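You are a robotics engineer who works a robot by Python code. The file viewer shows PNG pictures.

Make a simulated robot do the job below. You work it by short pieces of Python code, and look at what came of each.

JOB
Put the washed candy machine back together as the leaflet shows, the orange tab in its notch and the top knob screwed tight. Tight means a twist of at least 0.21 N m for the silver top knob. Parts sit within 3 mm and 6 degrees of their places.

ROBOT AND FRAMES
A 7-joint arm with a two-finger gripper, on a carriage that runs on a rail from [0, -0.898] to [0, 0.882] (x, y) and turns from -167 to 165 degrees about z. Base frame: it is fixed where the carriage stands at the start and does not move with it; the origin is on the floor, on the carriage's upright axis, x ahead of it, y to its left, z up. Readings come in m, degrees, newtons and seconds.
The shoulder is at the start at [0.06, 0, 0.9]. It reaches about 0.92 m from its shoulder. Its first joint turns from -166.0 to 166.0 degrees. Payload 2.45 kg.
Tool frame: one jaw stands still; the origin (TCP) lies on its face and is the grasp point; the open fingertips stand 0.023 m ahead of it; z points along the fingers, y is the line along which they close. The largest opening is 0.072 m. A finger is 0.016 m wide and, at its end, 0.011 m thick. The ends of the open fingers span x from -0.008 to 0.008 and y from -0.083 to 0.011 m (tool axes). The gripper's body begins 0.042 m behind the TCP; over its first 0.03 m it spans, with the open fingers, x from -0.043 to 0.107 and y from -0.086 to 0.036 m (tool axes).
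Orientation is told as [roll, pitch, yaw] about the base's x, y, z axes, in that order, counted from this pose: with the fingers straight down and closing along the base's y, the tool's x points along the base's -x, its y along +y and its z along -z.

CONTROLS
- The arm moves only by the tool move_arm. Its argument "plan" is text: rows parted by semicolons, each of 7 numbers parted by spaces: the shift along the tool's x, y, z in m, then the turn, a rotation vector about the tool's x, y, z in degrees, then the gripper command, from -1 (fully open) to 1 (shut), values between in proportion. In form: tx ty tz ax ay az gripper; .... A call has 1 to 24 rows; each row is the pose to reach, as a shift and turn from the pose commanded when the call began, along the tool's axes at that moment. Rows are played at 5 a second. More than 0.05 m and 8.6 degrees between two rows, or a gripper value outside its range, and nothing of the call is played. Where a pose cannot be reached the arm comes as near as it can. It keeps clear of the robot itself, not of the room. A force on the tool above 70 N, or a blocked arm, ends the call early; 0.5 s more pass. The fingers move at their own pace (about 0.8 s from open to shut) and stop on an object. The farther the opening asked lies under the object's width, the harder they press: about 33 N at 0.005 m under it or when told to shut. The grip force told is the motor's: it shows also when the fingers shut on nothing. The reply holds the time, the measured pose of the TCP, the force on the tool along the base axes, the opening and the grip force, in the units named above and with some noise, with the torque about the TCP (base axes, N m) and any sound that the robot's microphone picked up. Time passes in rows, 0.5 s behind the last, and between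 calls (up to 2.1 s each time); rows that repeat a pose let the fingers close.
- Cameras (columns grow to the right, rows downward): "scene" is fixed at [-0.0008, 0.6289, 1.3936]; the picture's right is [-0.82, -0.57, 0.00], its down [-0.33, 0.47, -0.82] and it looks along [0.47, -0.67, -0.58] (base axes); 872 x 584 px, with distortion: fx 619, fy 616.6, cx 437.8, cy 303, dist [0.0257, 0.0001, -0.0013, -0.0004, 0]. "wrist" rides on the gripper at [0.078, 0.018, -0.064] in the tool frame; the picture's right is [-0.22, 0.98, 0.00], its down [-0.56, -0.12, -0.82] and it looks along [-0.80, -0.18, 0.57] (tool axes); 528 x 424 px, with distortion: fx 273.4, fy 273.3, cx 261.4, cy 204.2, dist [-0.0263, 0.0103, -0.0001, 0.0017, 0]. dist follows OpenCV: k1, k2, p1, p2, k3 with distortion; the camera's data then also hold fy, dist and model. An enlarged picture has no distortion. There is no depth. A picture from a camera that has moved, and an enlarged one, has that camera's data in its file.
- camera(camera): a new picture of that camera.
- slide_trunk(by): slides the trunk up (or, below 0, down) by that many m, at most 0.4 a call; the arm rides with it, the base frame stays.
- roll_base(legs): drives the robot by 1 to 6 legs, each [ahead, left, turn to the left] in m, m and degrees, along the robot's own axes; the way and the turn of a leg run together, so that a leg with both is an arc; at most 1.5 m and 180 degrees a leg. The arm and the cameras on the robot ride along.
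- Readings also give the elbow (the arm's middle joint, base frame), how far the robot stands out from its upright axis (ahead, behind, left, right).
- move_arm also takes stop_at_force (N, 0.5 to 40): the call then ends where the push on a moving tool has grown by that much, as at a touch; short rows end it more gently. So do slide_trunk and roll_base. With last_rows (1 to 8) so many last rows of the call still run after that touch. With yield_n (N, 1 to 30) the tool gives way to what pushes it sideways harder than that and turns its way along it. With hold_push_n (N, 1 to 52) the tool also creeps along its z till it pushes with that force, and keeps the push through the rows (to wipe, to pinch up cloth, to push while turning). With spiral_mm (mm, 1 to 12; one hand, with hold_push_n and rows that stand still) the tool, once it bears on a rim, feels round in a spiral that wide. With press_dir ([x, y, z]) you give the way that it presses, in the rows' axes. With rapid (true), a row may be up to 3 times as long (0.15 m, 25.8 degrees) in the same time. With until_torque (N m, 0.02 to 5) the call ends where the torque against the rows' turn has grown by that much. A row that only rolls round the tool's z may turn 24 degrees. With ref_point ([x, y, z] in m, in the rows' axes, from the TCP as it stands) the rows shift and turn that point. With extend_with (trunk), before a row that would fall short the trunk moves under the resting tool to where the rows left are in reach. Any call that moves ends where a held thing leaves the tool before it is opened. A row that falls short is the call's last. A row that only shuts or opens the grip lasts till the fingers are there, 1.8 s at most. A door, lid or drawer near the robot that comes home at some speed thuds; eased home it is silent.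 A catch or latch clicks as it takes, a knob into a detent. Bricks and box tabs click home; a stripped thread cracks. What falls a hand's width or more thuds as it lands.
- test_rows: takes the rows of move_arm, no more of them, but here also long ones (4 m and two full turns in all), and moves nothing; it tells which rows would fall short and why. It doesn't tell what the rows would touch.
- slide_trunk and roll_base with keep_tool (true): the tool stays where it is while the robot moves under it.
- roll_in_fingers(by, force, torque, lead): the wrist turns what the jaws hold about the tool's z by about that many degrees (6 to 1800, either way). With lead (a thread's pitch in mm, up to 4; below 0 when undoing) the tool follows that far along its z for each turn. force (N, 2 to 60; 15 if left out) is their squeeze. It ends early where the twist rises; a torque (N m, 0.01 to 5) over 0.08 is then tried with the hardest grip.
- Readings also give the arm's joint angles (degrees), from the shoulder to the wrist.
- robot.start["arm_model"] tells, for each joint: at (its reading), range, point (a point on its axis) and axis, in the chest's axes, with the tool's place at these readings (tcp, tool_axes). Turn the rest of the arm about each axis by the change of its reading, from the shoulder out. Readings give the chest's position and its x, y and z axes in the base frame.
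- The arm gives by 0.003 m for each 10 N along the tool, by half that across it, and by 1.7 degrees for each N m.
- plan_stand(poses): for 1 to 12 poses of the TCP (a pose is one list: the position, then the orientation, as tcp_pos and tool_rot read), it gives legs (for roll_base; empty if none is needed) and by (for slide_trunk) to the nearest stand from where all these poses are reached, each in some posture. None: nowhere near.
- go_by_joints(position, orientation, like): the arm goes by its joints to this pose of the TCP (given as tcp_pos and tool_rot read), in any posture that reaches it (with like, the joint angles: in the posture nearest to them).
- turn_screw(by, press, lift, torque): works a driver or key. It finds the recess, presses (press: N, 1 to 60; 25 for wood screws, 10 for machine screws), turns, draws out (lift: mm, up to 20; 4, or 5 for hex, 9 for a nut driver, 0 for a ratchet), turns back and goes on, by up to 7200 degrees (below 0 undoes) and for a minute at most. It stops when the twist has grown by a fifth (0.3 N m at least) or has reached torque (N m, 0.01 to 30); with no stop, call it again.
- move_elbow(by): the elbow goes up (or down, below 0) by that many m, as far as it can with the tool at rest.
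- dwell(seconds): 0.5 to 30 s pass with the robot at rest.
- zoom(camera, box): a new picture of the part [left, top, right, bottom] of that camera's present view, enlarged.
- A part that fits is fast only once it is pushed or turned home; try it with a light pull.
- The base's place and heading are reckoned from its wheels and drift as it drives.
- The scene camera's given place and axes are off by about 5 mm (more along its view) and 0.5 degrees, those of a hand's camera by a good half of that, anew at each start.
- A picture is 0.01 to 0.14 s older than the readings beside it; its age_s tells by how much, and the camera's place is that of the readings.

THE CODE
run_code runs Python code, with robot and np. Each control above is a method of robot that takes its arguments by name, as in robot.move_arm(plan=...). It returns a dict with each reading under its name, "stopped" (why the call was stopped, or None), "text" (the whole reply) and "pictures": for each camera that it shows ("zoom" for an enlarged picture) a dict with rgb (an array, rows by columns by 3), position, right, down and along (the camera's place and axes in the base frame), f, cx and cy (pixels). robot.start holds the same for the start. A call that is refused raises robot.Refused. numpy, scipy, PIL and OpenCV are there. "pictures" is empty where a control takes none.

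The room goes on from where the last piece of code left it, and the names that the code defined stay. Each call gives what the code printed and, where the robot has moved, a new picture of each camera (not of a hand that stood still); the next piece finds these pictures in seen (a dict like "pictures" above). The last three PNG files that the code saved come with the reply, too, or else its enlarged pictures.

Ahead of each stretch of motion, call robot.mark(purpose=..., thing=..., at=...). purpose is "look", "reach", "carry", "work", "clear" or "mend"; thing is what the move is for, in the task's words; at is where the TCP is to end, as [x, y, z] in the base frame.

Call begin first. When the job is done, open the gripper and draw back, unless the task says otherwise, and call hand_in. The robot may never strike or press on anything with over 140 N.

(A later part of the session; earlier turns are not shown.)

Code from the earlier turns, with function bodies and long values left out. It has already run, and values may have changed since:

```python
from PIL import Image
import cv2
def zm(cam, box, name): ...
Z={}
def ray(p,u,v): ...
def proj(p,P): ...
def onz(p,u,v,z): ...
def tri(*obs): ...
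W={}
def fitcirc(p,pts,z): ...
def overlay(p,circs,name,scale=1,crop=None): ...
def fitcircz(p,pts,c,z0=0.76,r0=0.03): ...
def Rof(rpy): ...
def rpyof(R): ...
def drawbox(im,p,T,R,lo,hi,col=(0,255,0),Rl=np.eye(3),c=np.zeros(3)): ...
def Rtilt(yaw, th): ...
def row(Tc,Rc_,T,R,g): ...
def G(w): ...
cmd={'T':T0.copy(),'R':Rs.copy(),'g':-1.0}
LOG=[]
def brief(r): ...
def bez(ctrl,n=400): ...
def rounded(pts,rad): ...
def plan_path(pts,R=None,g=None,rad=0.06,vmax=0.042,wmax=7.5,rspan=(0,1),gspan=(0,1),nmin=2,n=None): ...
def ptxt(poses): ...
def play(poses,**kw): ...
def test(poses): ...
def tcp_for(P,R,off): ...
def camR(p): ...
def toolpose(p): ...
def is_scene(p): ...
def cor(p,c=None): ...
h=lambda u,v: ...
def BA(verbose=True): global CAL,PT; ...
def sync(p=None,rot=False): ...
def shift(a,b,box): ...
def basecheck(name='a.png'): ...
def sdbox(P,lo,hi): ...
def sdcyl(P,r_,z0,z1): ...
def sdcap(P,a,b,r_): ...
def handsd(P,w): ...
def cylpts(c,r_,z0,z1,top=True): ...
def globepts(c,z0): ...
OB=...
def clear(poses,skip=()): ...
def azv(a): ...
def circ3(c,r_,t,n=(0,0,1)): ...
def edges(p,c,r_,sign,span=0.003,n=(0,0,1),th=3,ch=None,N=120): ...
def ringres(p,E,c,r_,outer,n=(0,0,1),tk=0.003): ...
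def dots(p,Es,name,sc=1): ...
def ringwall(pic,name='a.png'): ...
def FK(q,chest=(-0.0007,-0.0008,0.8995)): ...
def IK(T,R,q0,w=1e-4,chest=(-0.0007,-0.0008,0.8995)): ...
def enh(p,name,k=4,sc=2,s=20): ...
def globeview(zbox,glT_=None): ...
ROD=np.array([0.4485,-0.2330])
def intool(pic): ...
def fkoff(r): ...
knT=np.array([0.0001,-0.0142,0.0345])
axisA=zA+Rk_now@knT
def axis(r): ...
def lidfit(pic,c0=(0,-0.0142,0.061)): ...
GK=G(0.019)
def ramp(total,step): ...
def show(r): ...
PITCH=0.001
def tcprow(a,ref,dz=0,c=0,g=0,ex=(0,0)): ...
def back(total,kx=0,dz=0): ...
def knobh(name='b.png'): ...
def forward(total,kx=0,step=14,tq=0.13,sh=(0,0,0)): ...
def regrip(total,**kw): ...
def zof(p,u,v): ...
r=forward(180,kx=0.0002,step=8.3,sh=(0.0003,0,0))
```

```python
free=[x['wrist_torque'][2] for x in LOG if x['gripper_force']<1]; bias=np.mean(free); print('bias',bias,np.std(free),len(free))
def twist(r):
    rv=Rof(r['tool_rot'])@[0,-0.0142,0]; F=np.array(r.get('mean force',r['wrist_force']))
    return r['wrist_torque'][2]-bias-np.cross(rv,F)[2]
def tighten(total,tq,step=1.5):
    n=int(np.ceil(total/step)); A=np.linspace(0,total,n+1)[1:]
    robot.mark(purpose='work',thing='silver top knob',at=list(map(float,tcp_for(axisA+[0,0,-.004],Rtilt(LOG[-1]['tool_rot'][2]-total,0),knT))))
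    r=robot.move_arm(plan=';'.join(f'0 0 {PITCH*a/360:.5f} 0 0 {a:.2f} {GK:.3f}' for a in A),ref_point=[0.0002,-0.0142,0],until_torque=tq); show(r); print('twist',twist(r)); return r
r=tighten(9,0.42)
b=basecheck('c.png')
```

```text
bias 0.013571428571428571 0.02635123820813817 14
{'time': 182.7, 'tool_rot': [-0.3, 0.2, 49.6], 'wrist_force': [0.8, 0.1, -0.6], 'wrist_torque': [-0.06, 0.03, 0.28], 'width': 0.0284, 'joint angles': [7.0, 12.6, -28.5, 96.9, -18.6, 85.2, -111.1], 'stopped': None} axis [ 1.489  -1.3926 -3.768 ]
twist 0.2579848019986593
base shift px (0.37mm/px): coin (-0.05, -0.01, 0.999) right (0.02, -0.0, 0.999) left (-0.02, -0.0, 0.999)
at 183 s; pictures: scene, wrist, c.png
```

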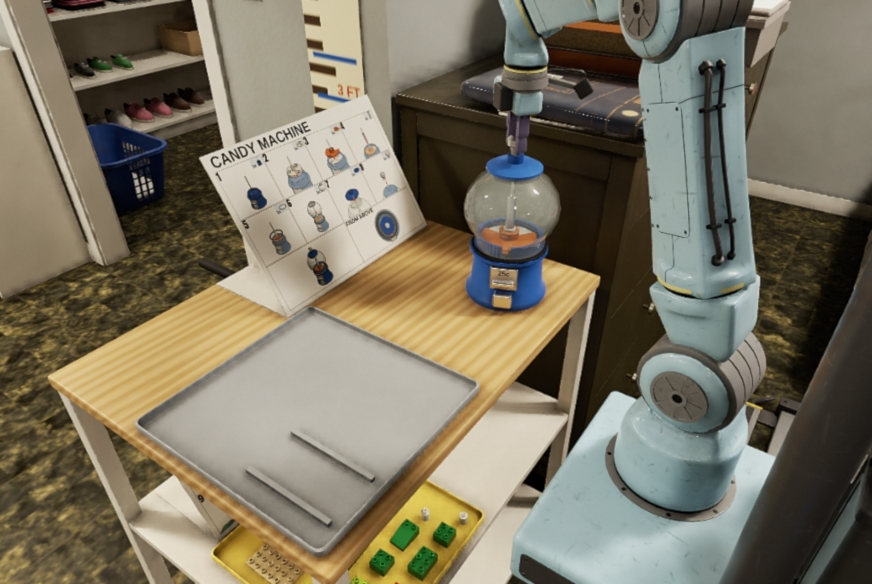

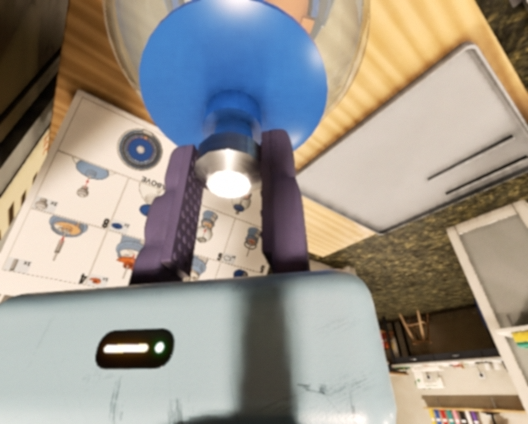

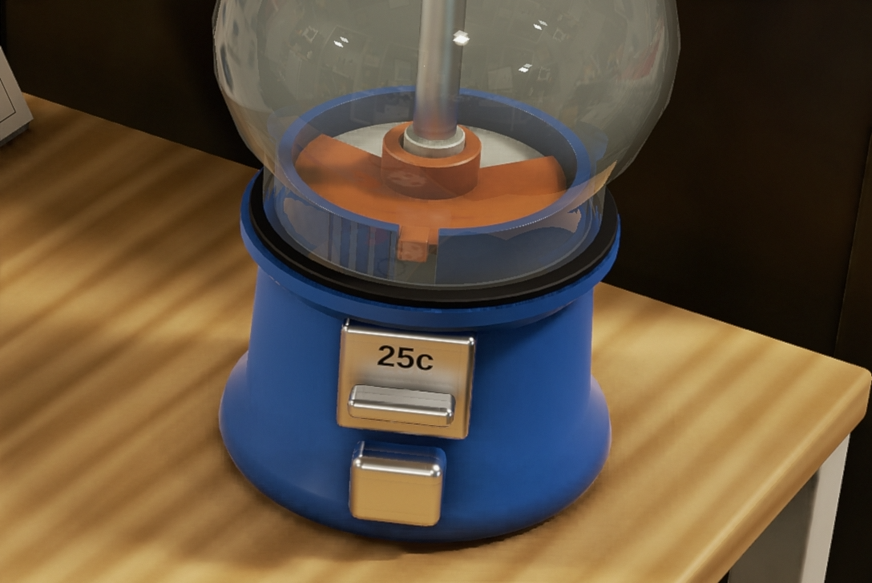

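```python
g0=zm('wrist',[170,100,300,215],'a.png')
r=tighten(5,0.15,step=1.25); print(r['text'])
g1=zm('wrist',[170,100,300,215],'b.png')
b=basecheck('c.png')
```

```text
{'time': 183.7, 'tool_rot': [-0.1, 0.2, 44.4], 'wrist_force': [-4.1, 1.6, -0.1], 'wrist_torque': [-0.01, 0.04, 0.13], 'width': 0.0284, 'joint angles': [6.5, 12.9, -29.1, 96.6, -18.6, 85.6, -106.1], 'stopped': None} axis [ 1.2892 -2.0913 -3.8478]
twist 0.1421284335333588
time: 183.7
tcp_pos: [0.4388, -0.2229, 1.0443]
tool_rot: [-0.1, 0.2, 44.4]
wrist_force: [-4.1, 1.6, -0.1]
wrist_torque: [-0.01, 0.04, 0.13]
width: 0.0284
gripper_force: 33.4
joint angles: [6.5, 12.9, -29.1, 96.6, -18.6, 85.6, -106.1]
elbow: [0.1813, -0.0337, 1.2846]
joints allow a turn about the tool's z of: [360.0, -70.0]
trunk travel left (down, up): [-0.384, 0.206]
robot x, y, heading: [0.0, 0.0006, -0.3]
stands out: [0.509, 0.228, 1.092, 1.108]
chest position: [0.0008, -0.001, 0.9009]
chest axes: [[1.0, 0.0, 0.0003], [0.0, 1.0, -0.0001], [-0.0003, 0.0001, 1.0]]
base shift px (0.37mm/px): coin (-0.03, -0.02, 0.995) right (0.02, -0.02, 0.999) left (-0.02, -0.0, 0.999)
at 184 s; pictures: scene, wrist, a.png, b.png, c.png
```

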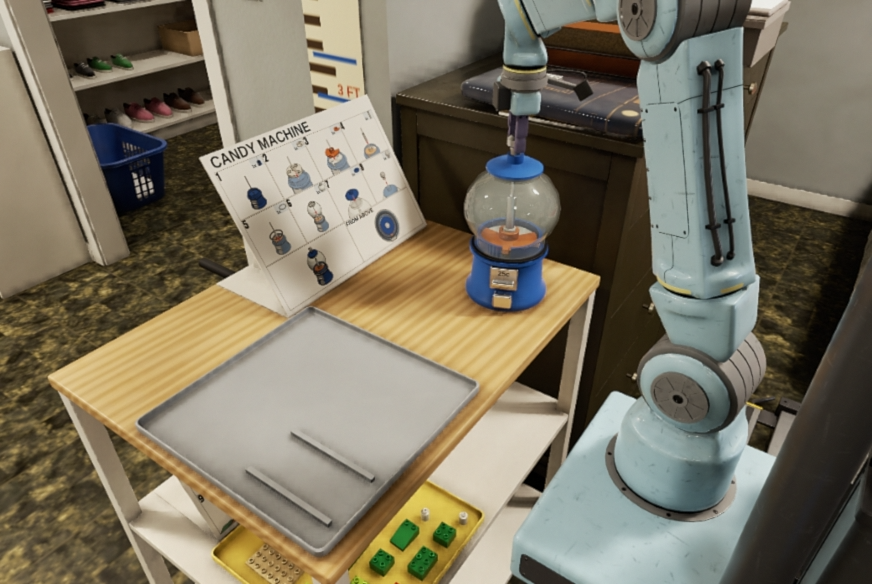

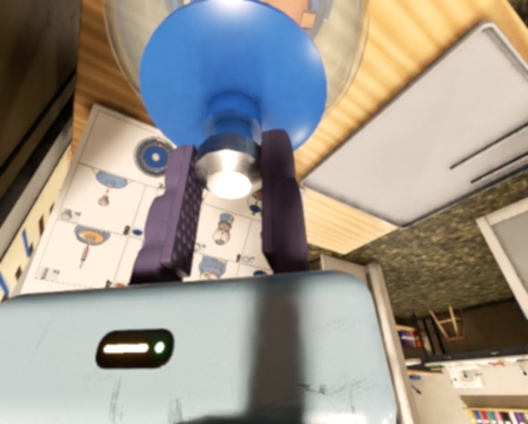

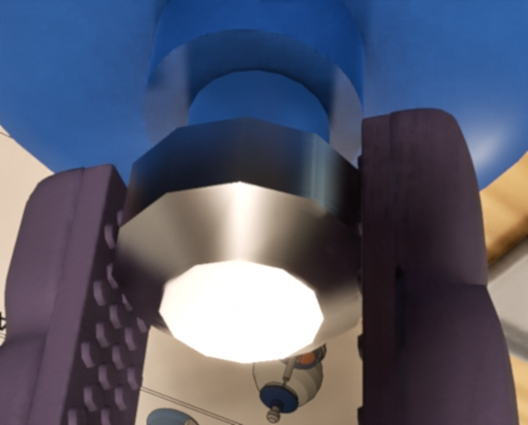

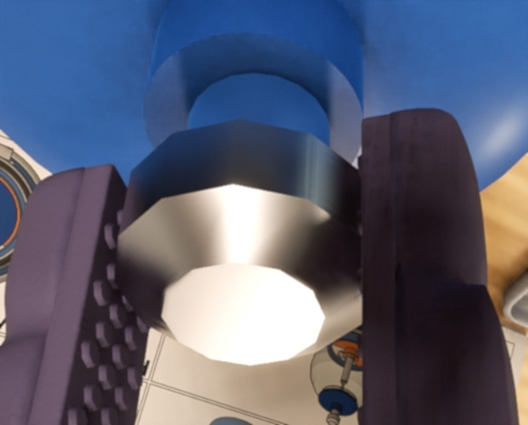

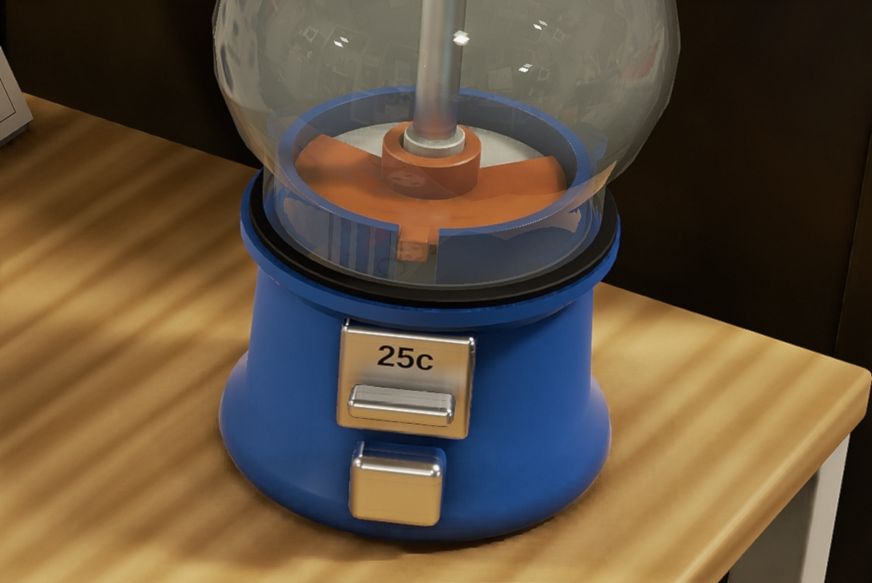

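```python
def knobang(pic,pts,z=0.009):
    pk=intool(pic); P=np.array([onz(pk,*e,z)[:2] for e in pts]); d=np.diff(P,axis=0)
    return np.degrees(np.angle(np.exp(12j*np.arctan2(d[:,1],d[:,0])).mean())/12)
print('kg',knobang(W['kg'],[h(*q) for q in [(212,513),(312,433),(470,404),(632,440)]]))
print('g0',knobang(g0,[(123,229),(168,193),(240,181),(311,200),(355,240)]),'g1',knobang(g1,[(121,237),(163,199),(234,184),(306,199),(353,238)]))
for i in range(3):
    r_=robot.dwell(seconds=0.5); print(r_['time'],r_['tool_rot'],r_['mean force'],r_['wrist_torque'],r_['width'],r_['gripper_force'],round(twist(r_),3))
g2=zm('wrist',[170,100,300,215],'b.png')
Image.fromarray(cv2.resize(np.hstack([g[ 'rgb'][100:380,90:390] for g in (g0,g1,g2)]),None,fx=1.5,fy=1.5,interpolation=cv2.INTER_CUBIC)).save('b.png')
Z['gap2']=zm('scene',[498,128,532,162],'c.png')
```

```text
kg -0.554295336841727
g0 2.087813646504592 g1 -1.2457675992107273
184.2 [-0.1, 0.2, 44.2] [-3.52, 2.5, 0.06] [-0.03, -0.05, 0.13] 0.0284 32.8 0.128
184.7 [-0.2, 0.2, 44.2] [-3.47, 2.13, 0.25] [0.08, 0.02, 0.07] 0.0284 33.1 0.071
185.2 [-0.1, 0.2, 44.0] [-3.8, 1.9, -0.26] [-0.01, 0.05, 0.06] 0.0284 32.8 0.067
at 185 s; pictures: scene, wrist, b.png, c.png
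```

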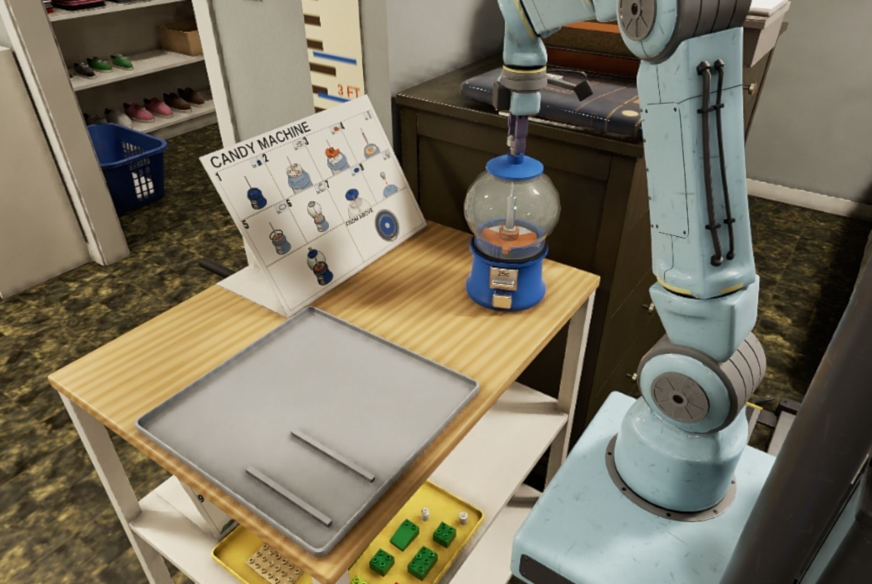

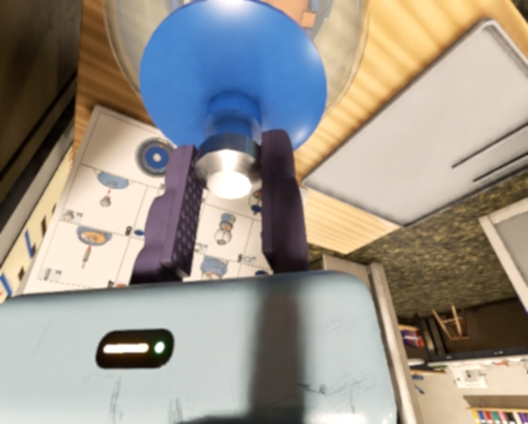

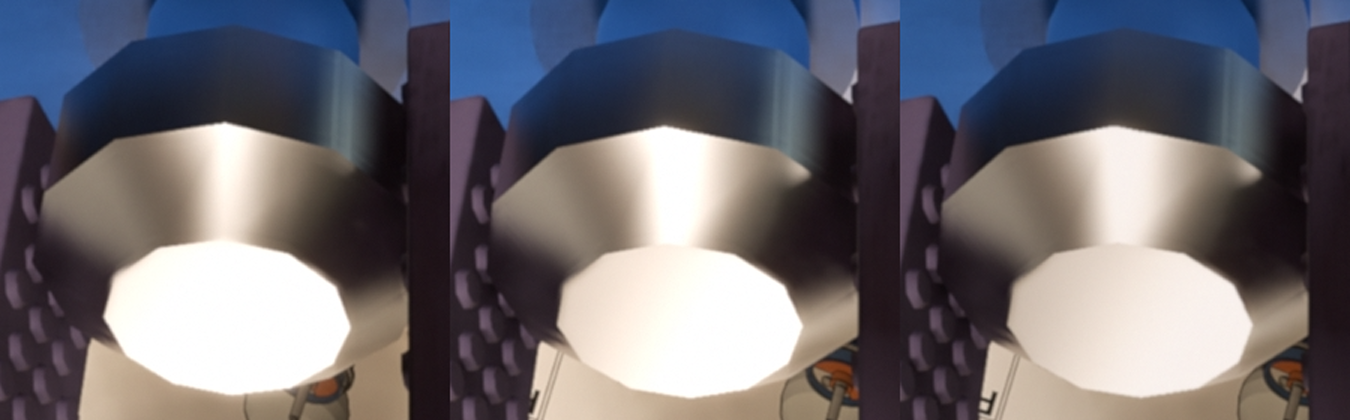

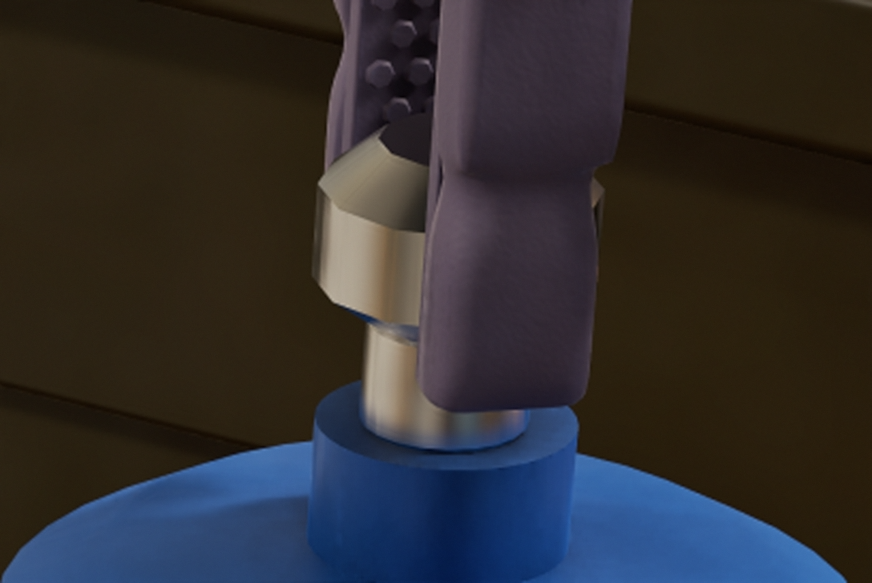

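```python
s_=Rof(r_['tool_rot']).T@np.array([-0.0005,0.0003,0])
A=np.arange(1,7)*1.0
robot.mark(purpose='work',thing='silver top knob',at=list(map(float,tcp_for(axisA+[0,0,-.004],Rtilt(38,0),knT))))
r=robot.move_arm(plan=';'.join(f'{s_[0]:.5f} {s_[1]:.5f} 0 0 0 {a:.2f} {GK:.3f}' for a in A),ref_point=[0.0,-0.0142,0],until_torque=0.32); show(r); print('twist',twist(r)); print(r['text'])
g3=zm('wrist',[170,100,300,215],'b.png')
Image.fromarray(cv2.resize(np.hstack([g[ 'rgb'][100:380,90:390] for g in (g2,g3)]),None,fx=1.5,fy=1.5,interpolation=cv2.INTER_CUBIC)).save('b.png')
b=basecheck('c.png')
```

```text
{'time': 187.7, 'tool_rot': [-0.2, 0.4, 38.6], 'wrist_force': [-1.7, -0.9, -0.8], 'wrist_torque': [-0.04, 0.03, 0.23], 'width': 0.0284, 'joint angles': [5.6, 12.9, -29.9, 96.7, -18.6, 85.5, -100.1], 'stopped': None} axis [ 0.5011 -2.1653 -3.8136]
twist 0.2432673697503519
time: 187.7
tcp_pos: [0.4398, -0.2216, 1.0426]
tool_rot: [-0.2, 0.4, 38.6]
wrist_force: [-1.7, -0.9, -0.8]
wrist_torque: [-0.04, 0.03, 0.23]
width: 0.0284
gripper_force: 32.7
joint angles: [5.6, 12.9, -29.9, 96.7, -18.6, 85.5, -100.1]
elbow: [0.1808, -0.032, 1.2871]
joints allow a turn about the tool's z of: [360.0, -80.0]
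trunk travel left (down, up): [-0.384, 0.206]
robot x, y, heading: [0.0, 0.0006, -0.3]
stands out: [0.505, 0.228, 1.092, 1.108]
chest position: [0.0009, -0.0012, 0.9009]
chest axes: [[1.0, -0.0001, 0.0001], [0.0001, 1.0, 0.0001], [-0.0001, -0.0001, 1.0]]
base shift px (0.37mm/px): coin (-0.09, -0.02, 0.999) right (0.01, -0.01, 0.999) left (-0.03, -0.0, 0.999)
at 188 s; pictures: scene, wrist, b.png, c.png
```

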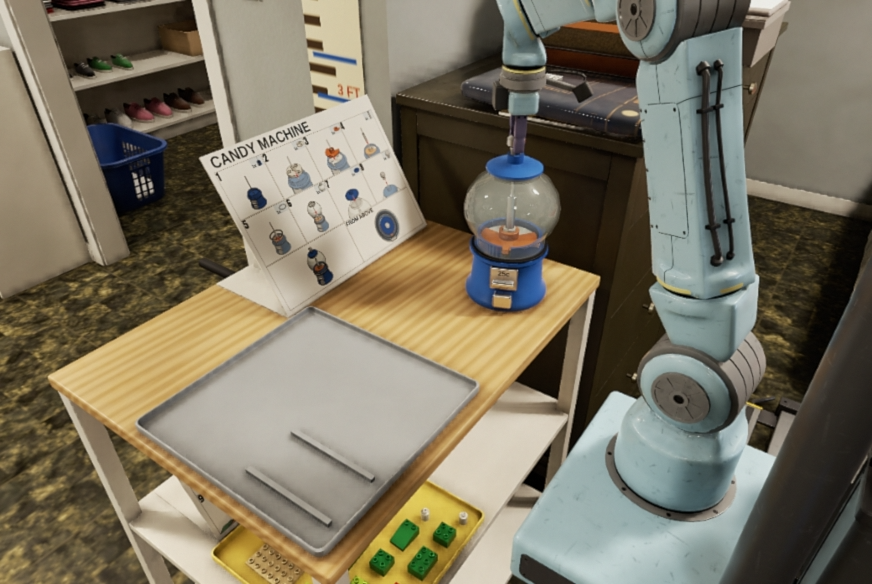

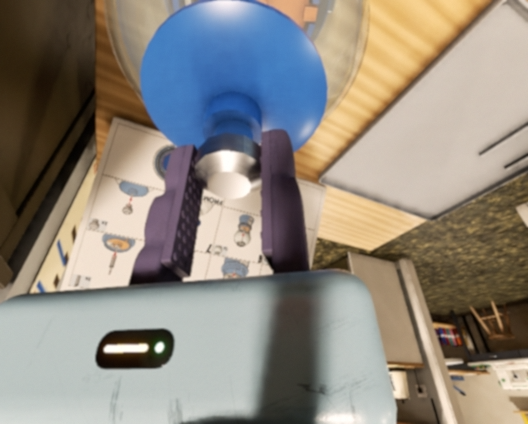

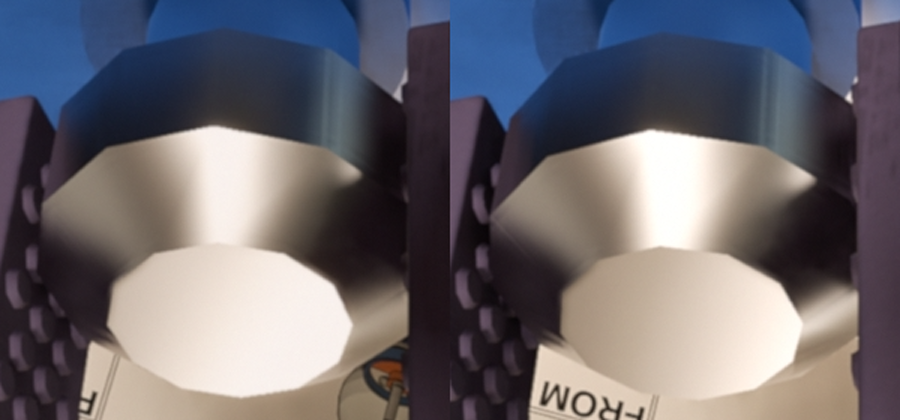

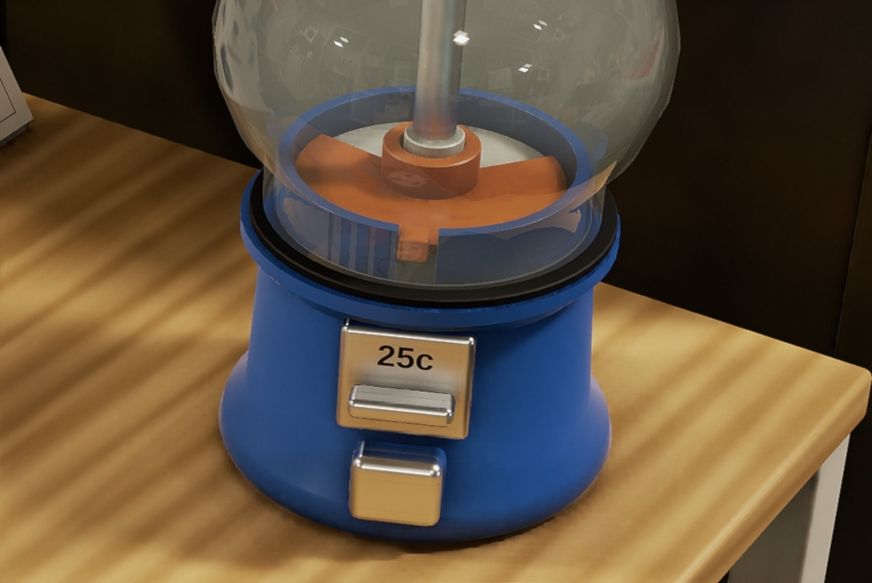

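```python
cmd.update(T=fkoff(r),R=Rof(r['tool_rot']),g=GK); Rn=cmd['R']; T1=cmd['T'].copy(); o=Rn@[0,1,0]
ps=[(T1,Rn,G(0.046)),(T1+o*0.004+[0,0,0.001],Rn,G(0.046))]
sv=dict(cmd); cmd.update(T=ps[-1][0],g=ps[-1][2])
Te=T1+[-0.085,-0.01,0.10]
ps2=plan_path([cmd['T']+o*0.003+[0,0,0.06],Te],g=-1.0,rad=0.03,vmax=0.03)
cmd.update(sv); OB['knob']=cylpts(ROD,.015,1.02,1.04); clear(ps+ps2); test(ps+ps2)
robot.mark(purpose='clear',thing='silver top knob',at=list(map(float,Te)))
r=play(ps+ps2); print(r['text'])
Z['gap3']=zm('scene',[498,128,532,162],'a.png')
Z['fin']=zm('scene',[430,120,600,320],'b.png')
b=basecheck('c.png')
```

```text
{('rod', 'fix'): (0.0105, 0), ('knob', 'fix'): (-0.0021, 0), ('knob', 'mov'): (0.0141, 1), ('lid', 'fix'): (0.0121, 0)}
10 every row is in reach
{'time': 190.5, 'tcp_pos': [0.3523, -0.2299, 1.1437], 'tool_rot': [-0.5, -0.2, 38.0], 'wrist_force': [0.4, -0.2, 0.3], 'wrist_torque': [0.0, -0.01, -0.04], 'width': 0.0716, 'gripper_force': 0.0, 'joint angles': [7.8, 1.1, -31.1, 92.3, -32.2, 104.4, -109.7], 'stopped': None}
  EXTRA {"joints allow a turn about the tool's z of": [280.0, -60.0]}
  meas-cmd mm [-2.638   3.3833 -0.9123] deg [ 0.1364 -0.6568 -0.5995]
time: 190.5
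tcp_pos: [0.3523, -0.2299, 1.1437]
tool_rot: [-0.5, -0.2, 38.0]
wrist_force: [0.4, -0.2, 0.3]
wrist_torque: [0.0, -0.01, -0.04]
width: 0.0716
gripper_force: 0.0
joint angles: [7.8, 1.1, -31.1, 92.3, -32.2, 104.4, -109.7]
elbow: [0.0999, -0.0272, 1.3042]
joints allow a turn about the tool's z of: [280.0, -60.0]
trunk travel left (down, up): [-0.384, 0.206]
robot x, y, heading: [0.0, 0.0006, -0.3]
stands out: [0.418, 0.228, 1.092, 1.108]
chest position: [0.0009, -0.0011, 0.9009]
chest axes: [[1.0, 0.0, 0.0001], [0.0, 1.0, 0.0], [-0.0001, 0.0, 1.0]]
base shift px (0.37mm/px): coin (-0.08, -0.02, 0.999) right (0.0, -0.03, 1.0) left (-0.03, -0.0, 0.999)
at 191 s; pictures: scene, wrist, a.png, b.png, c.png
```

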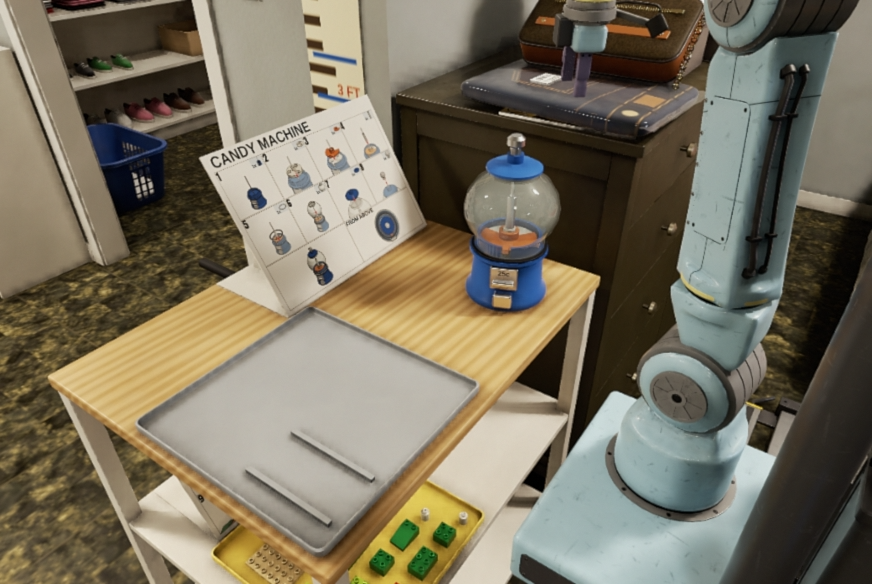

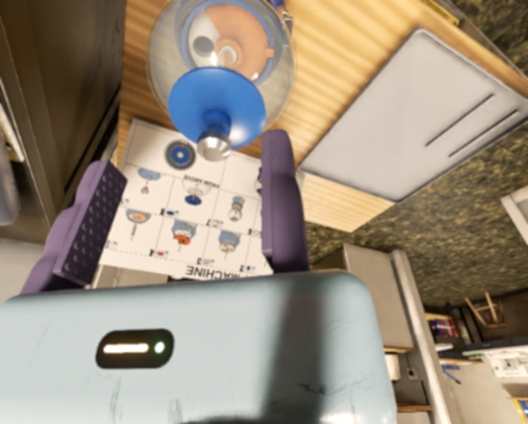

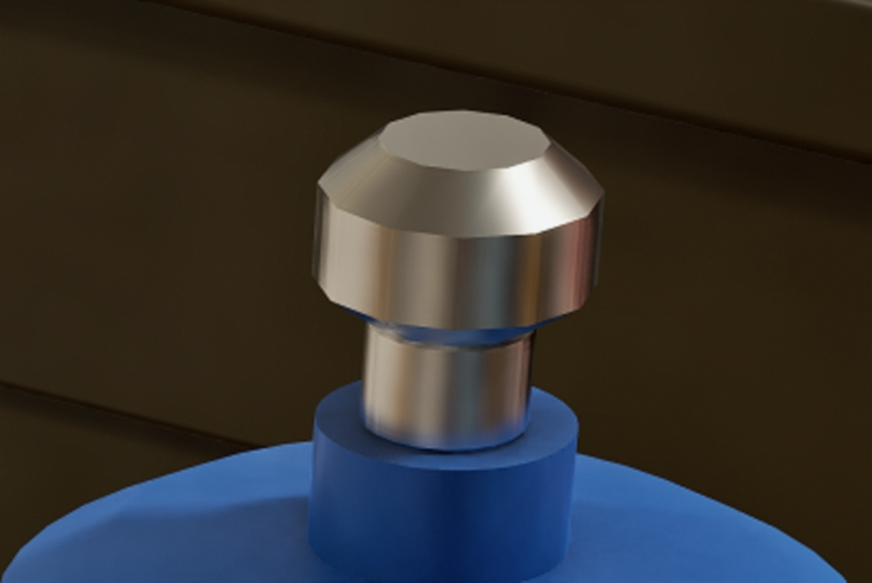

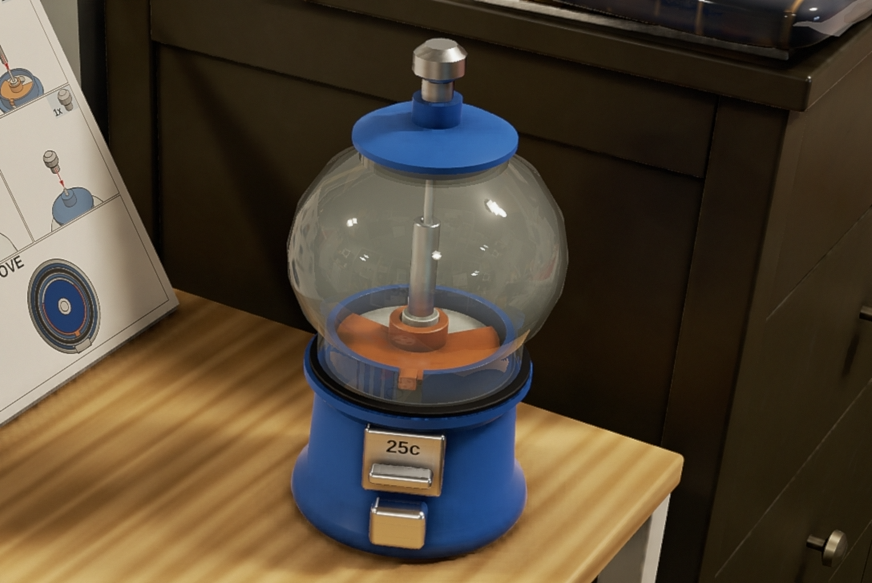

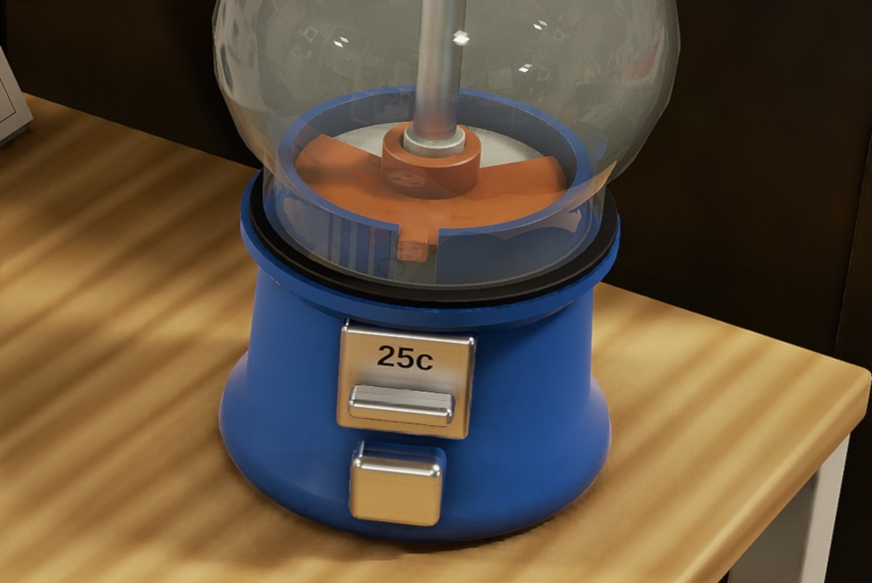

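Request:
hand_in()

```text
Handed in.
```

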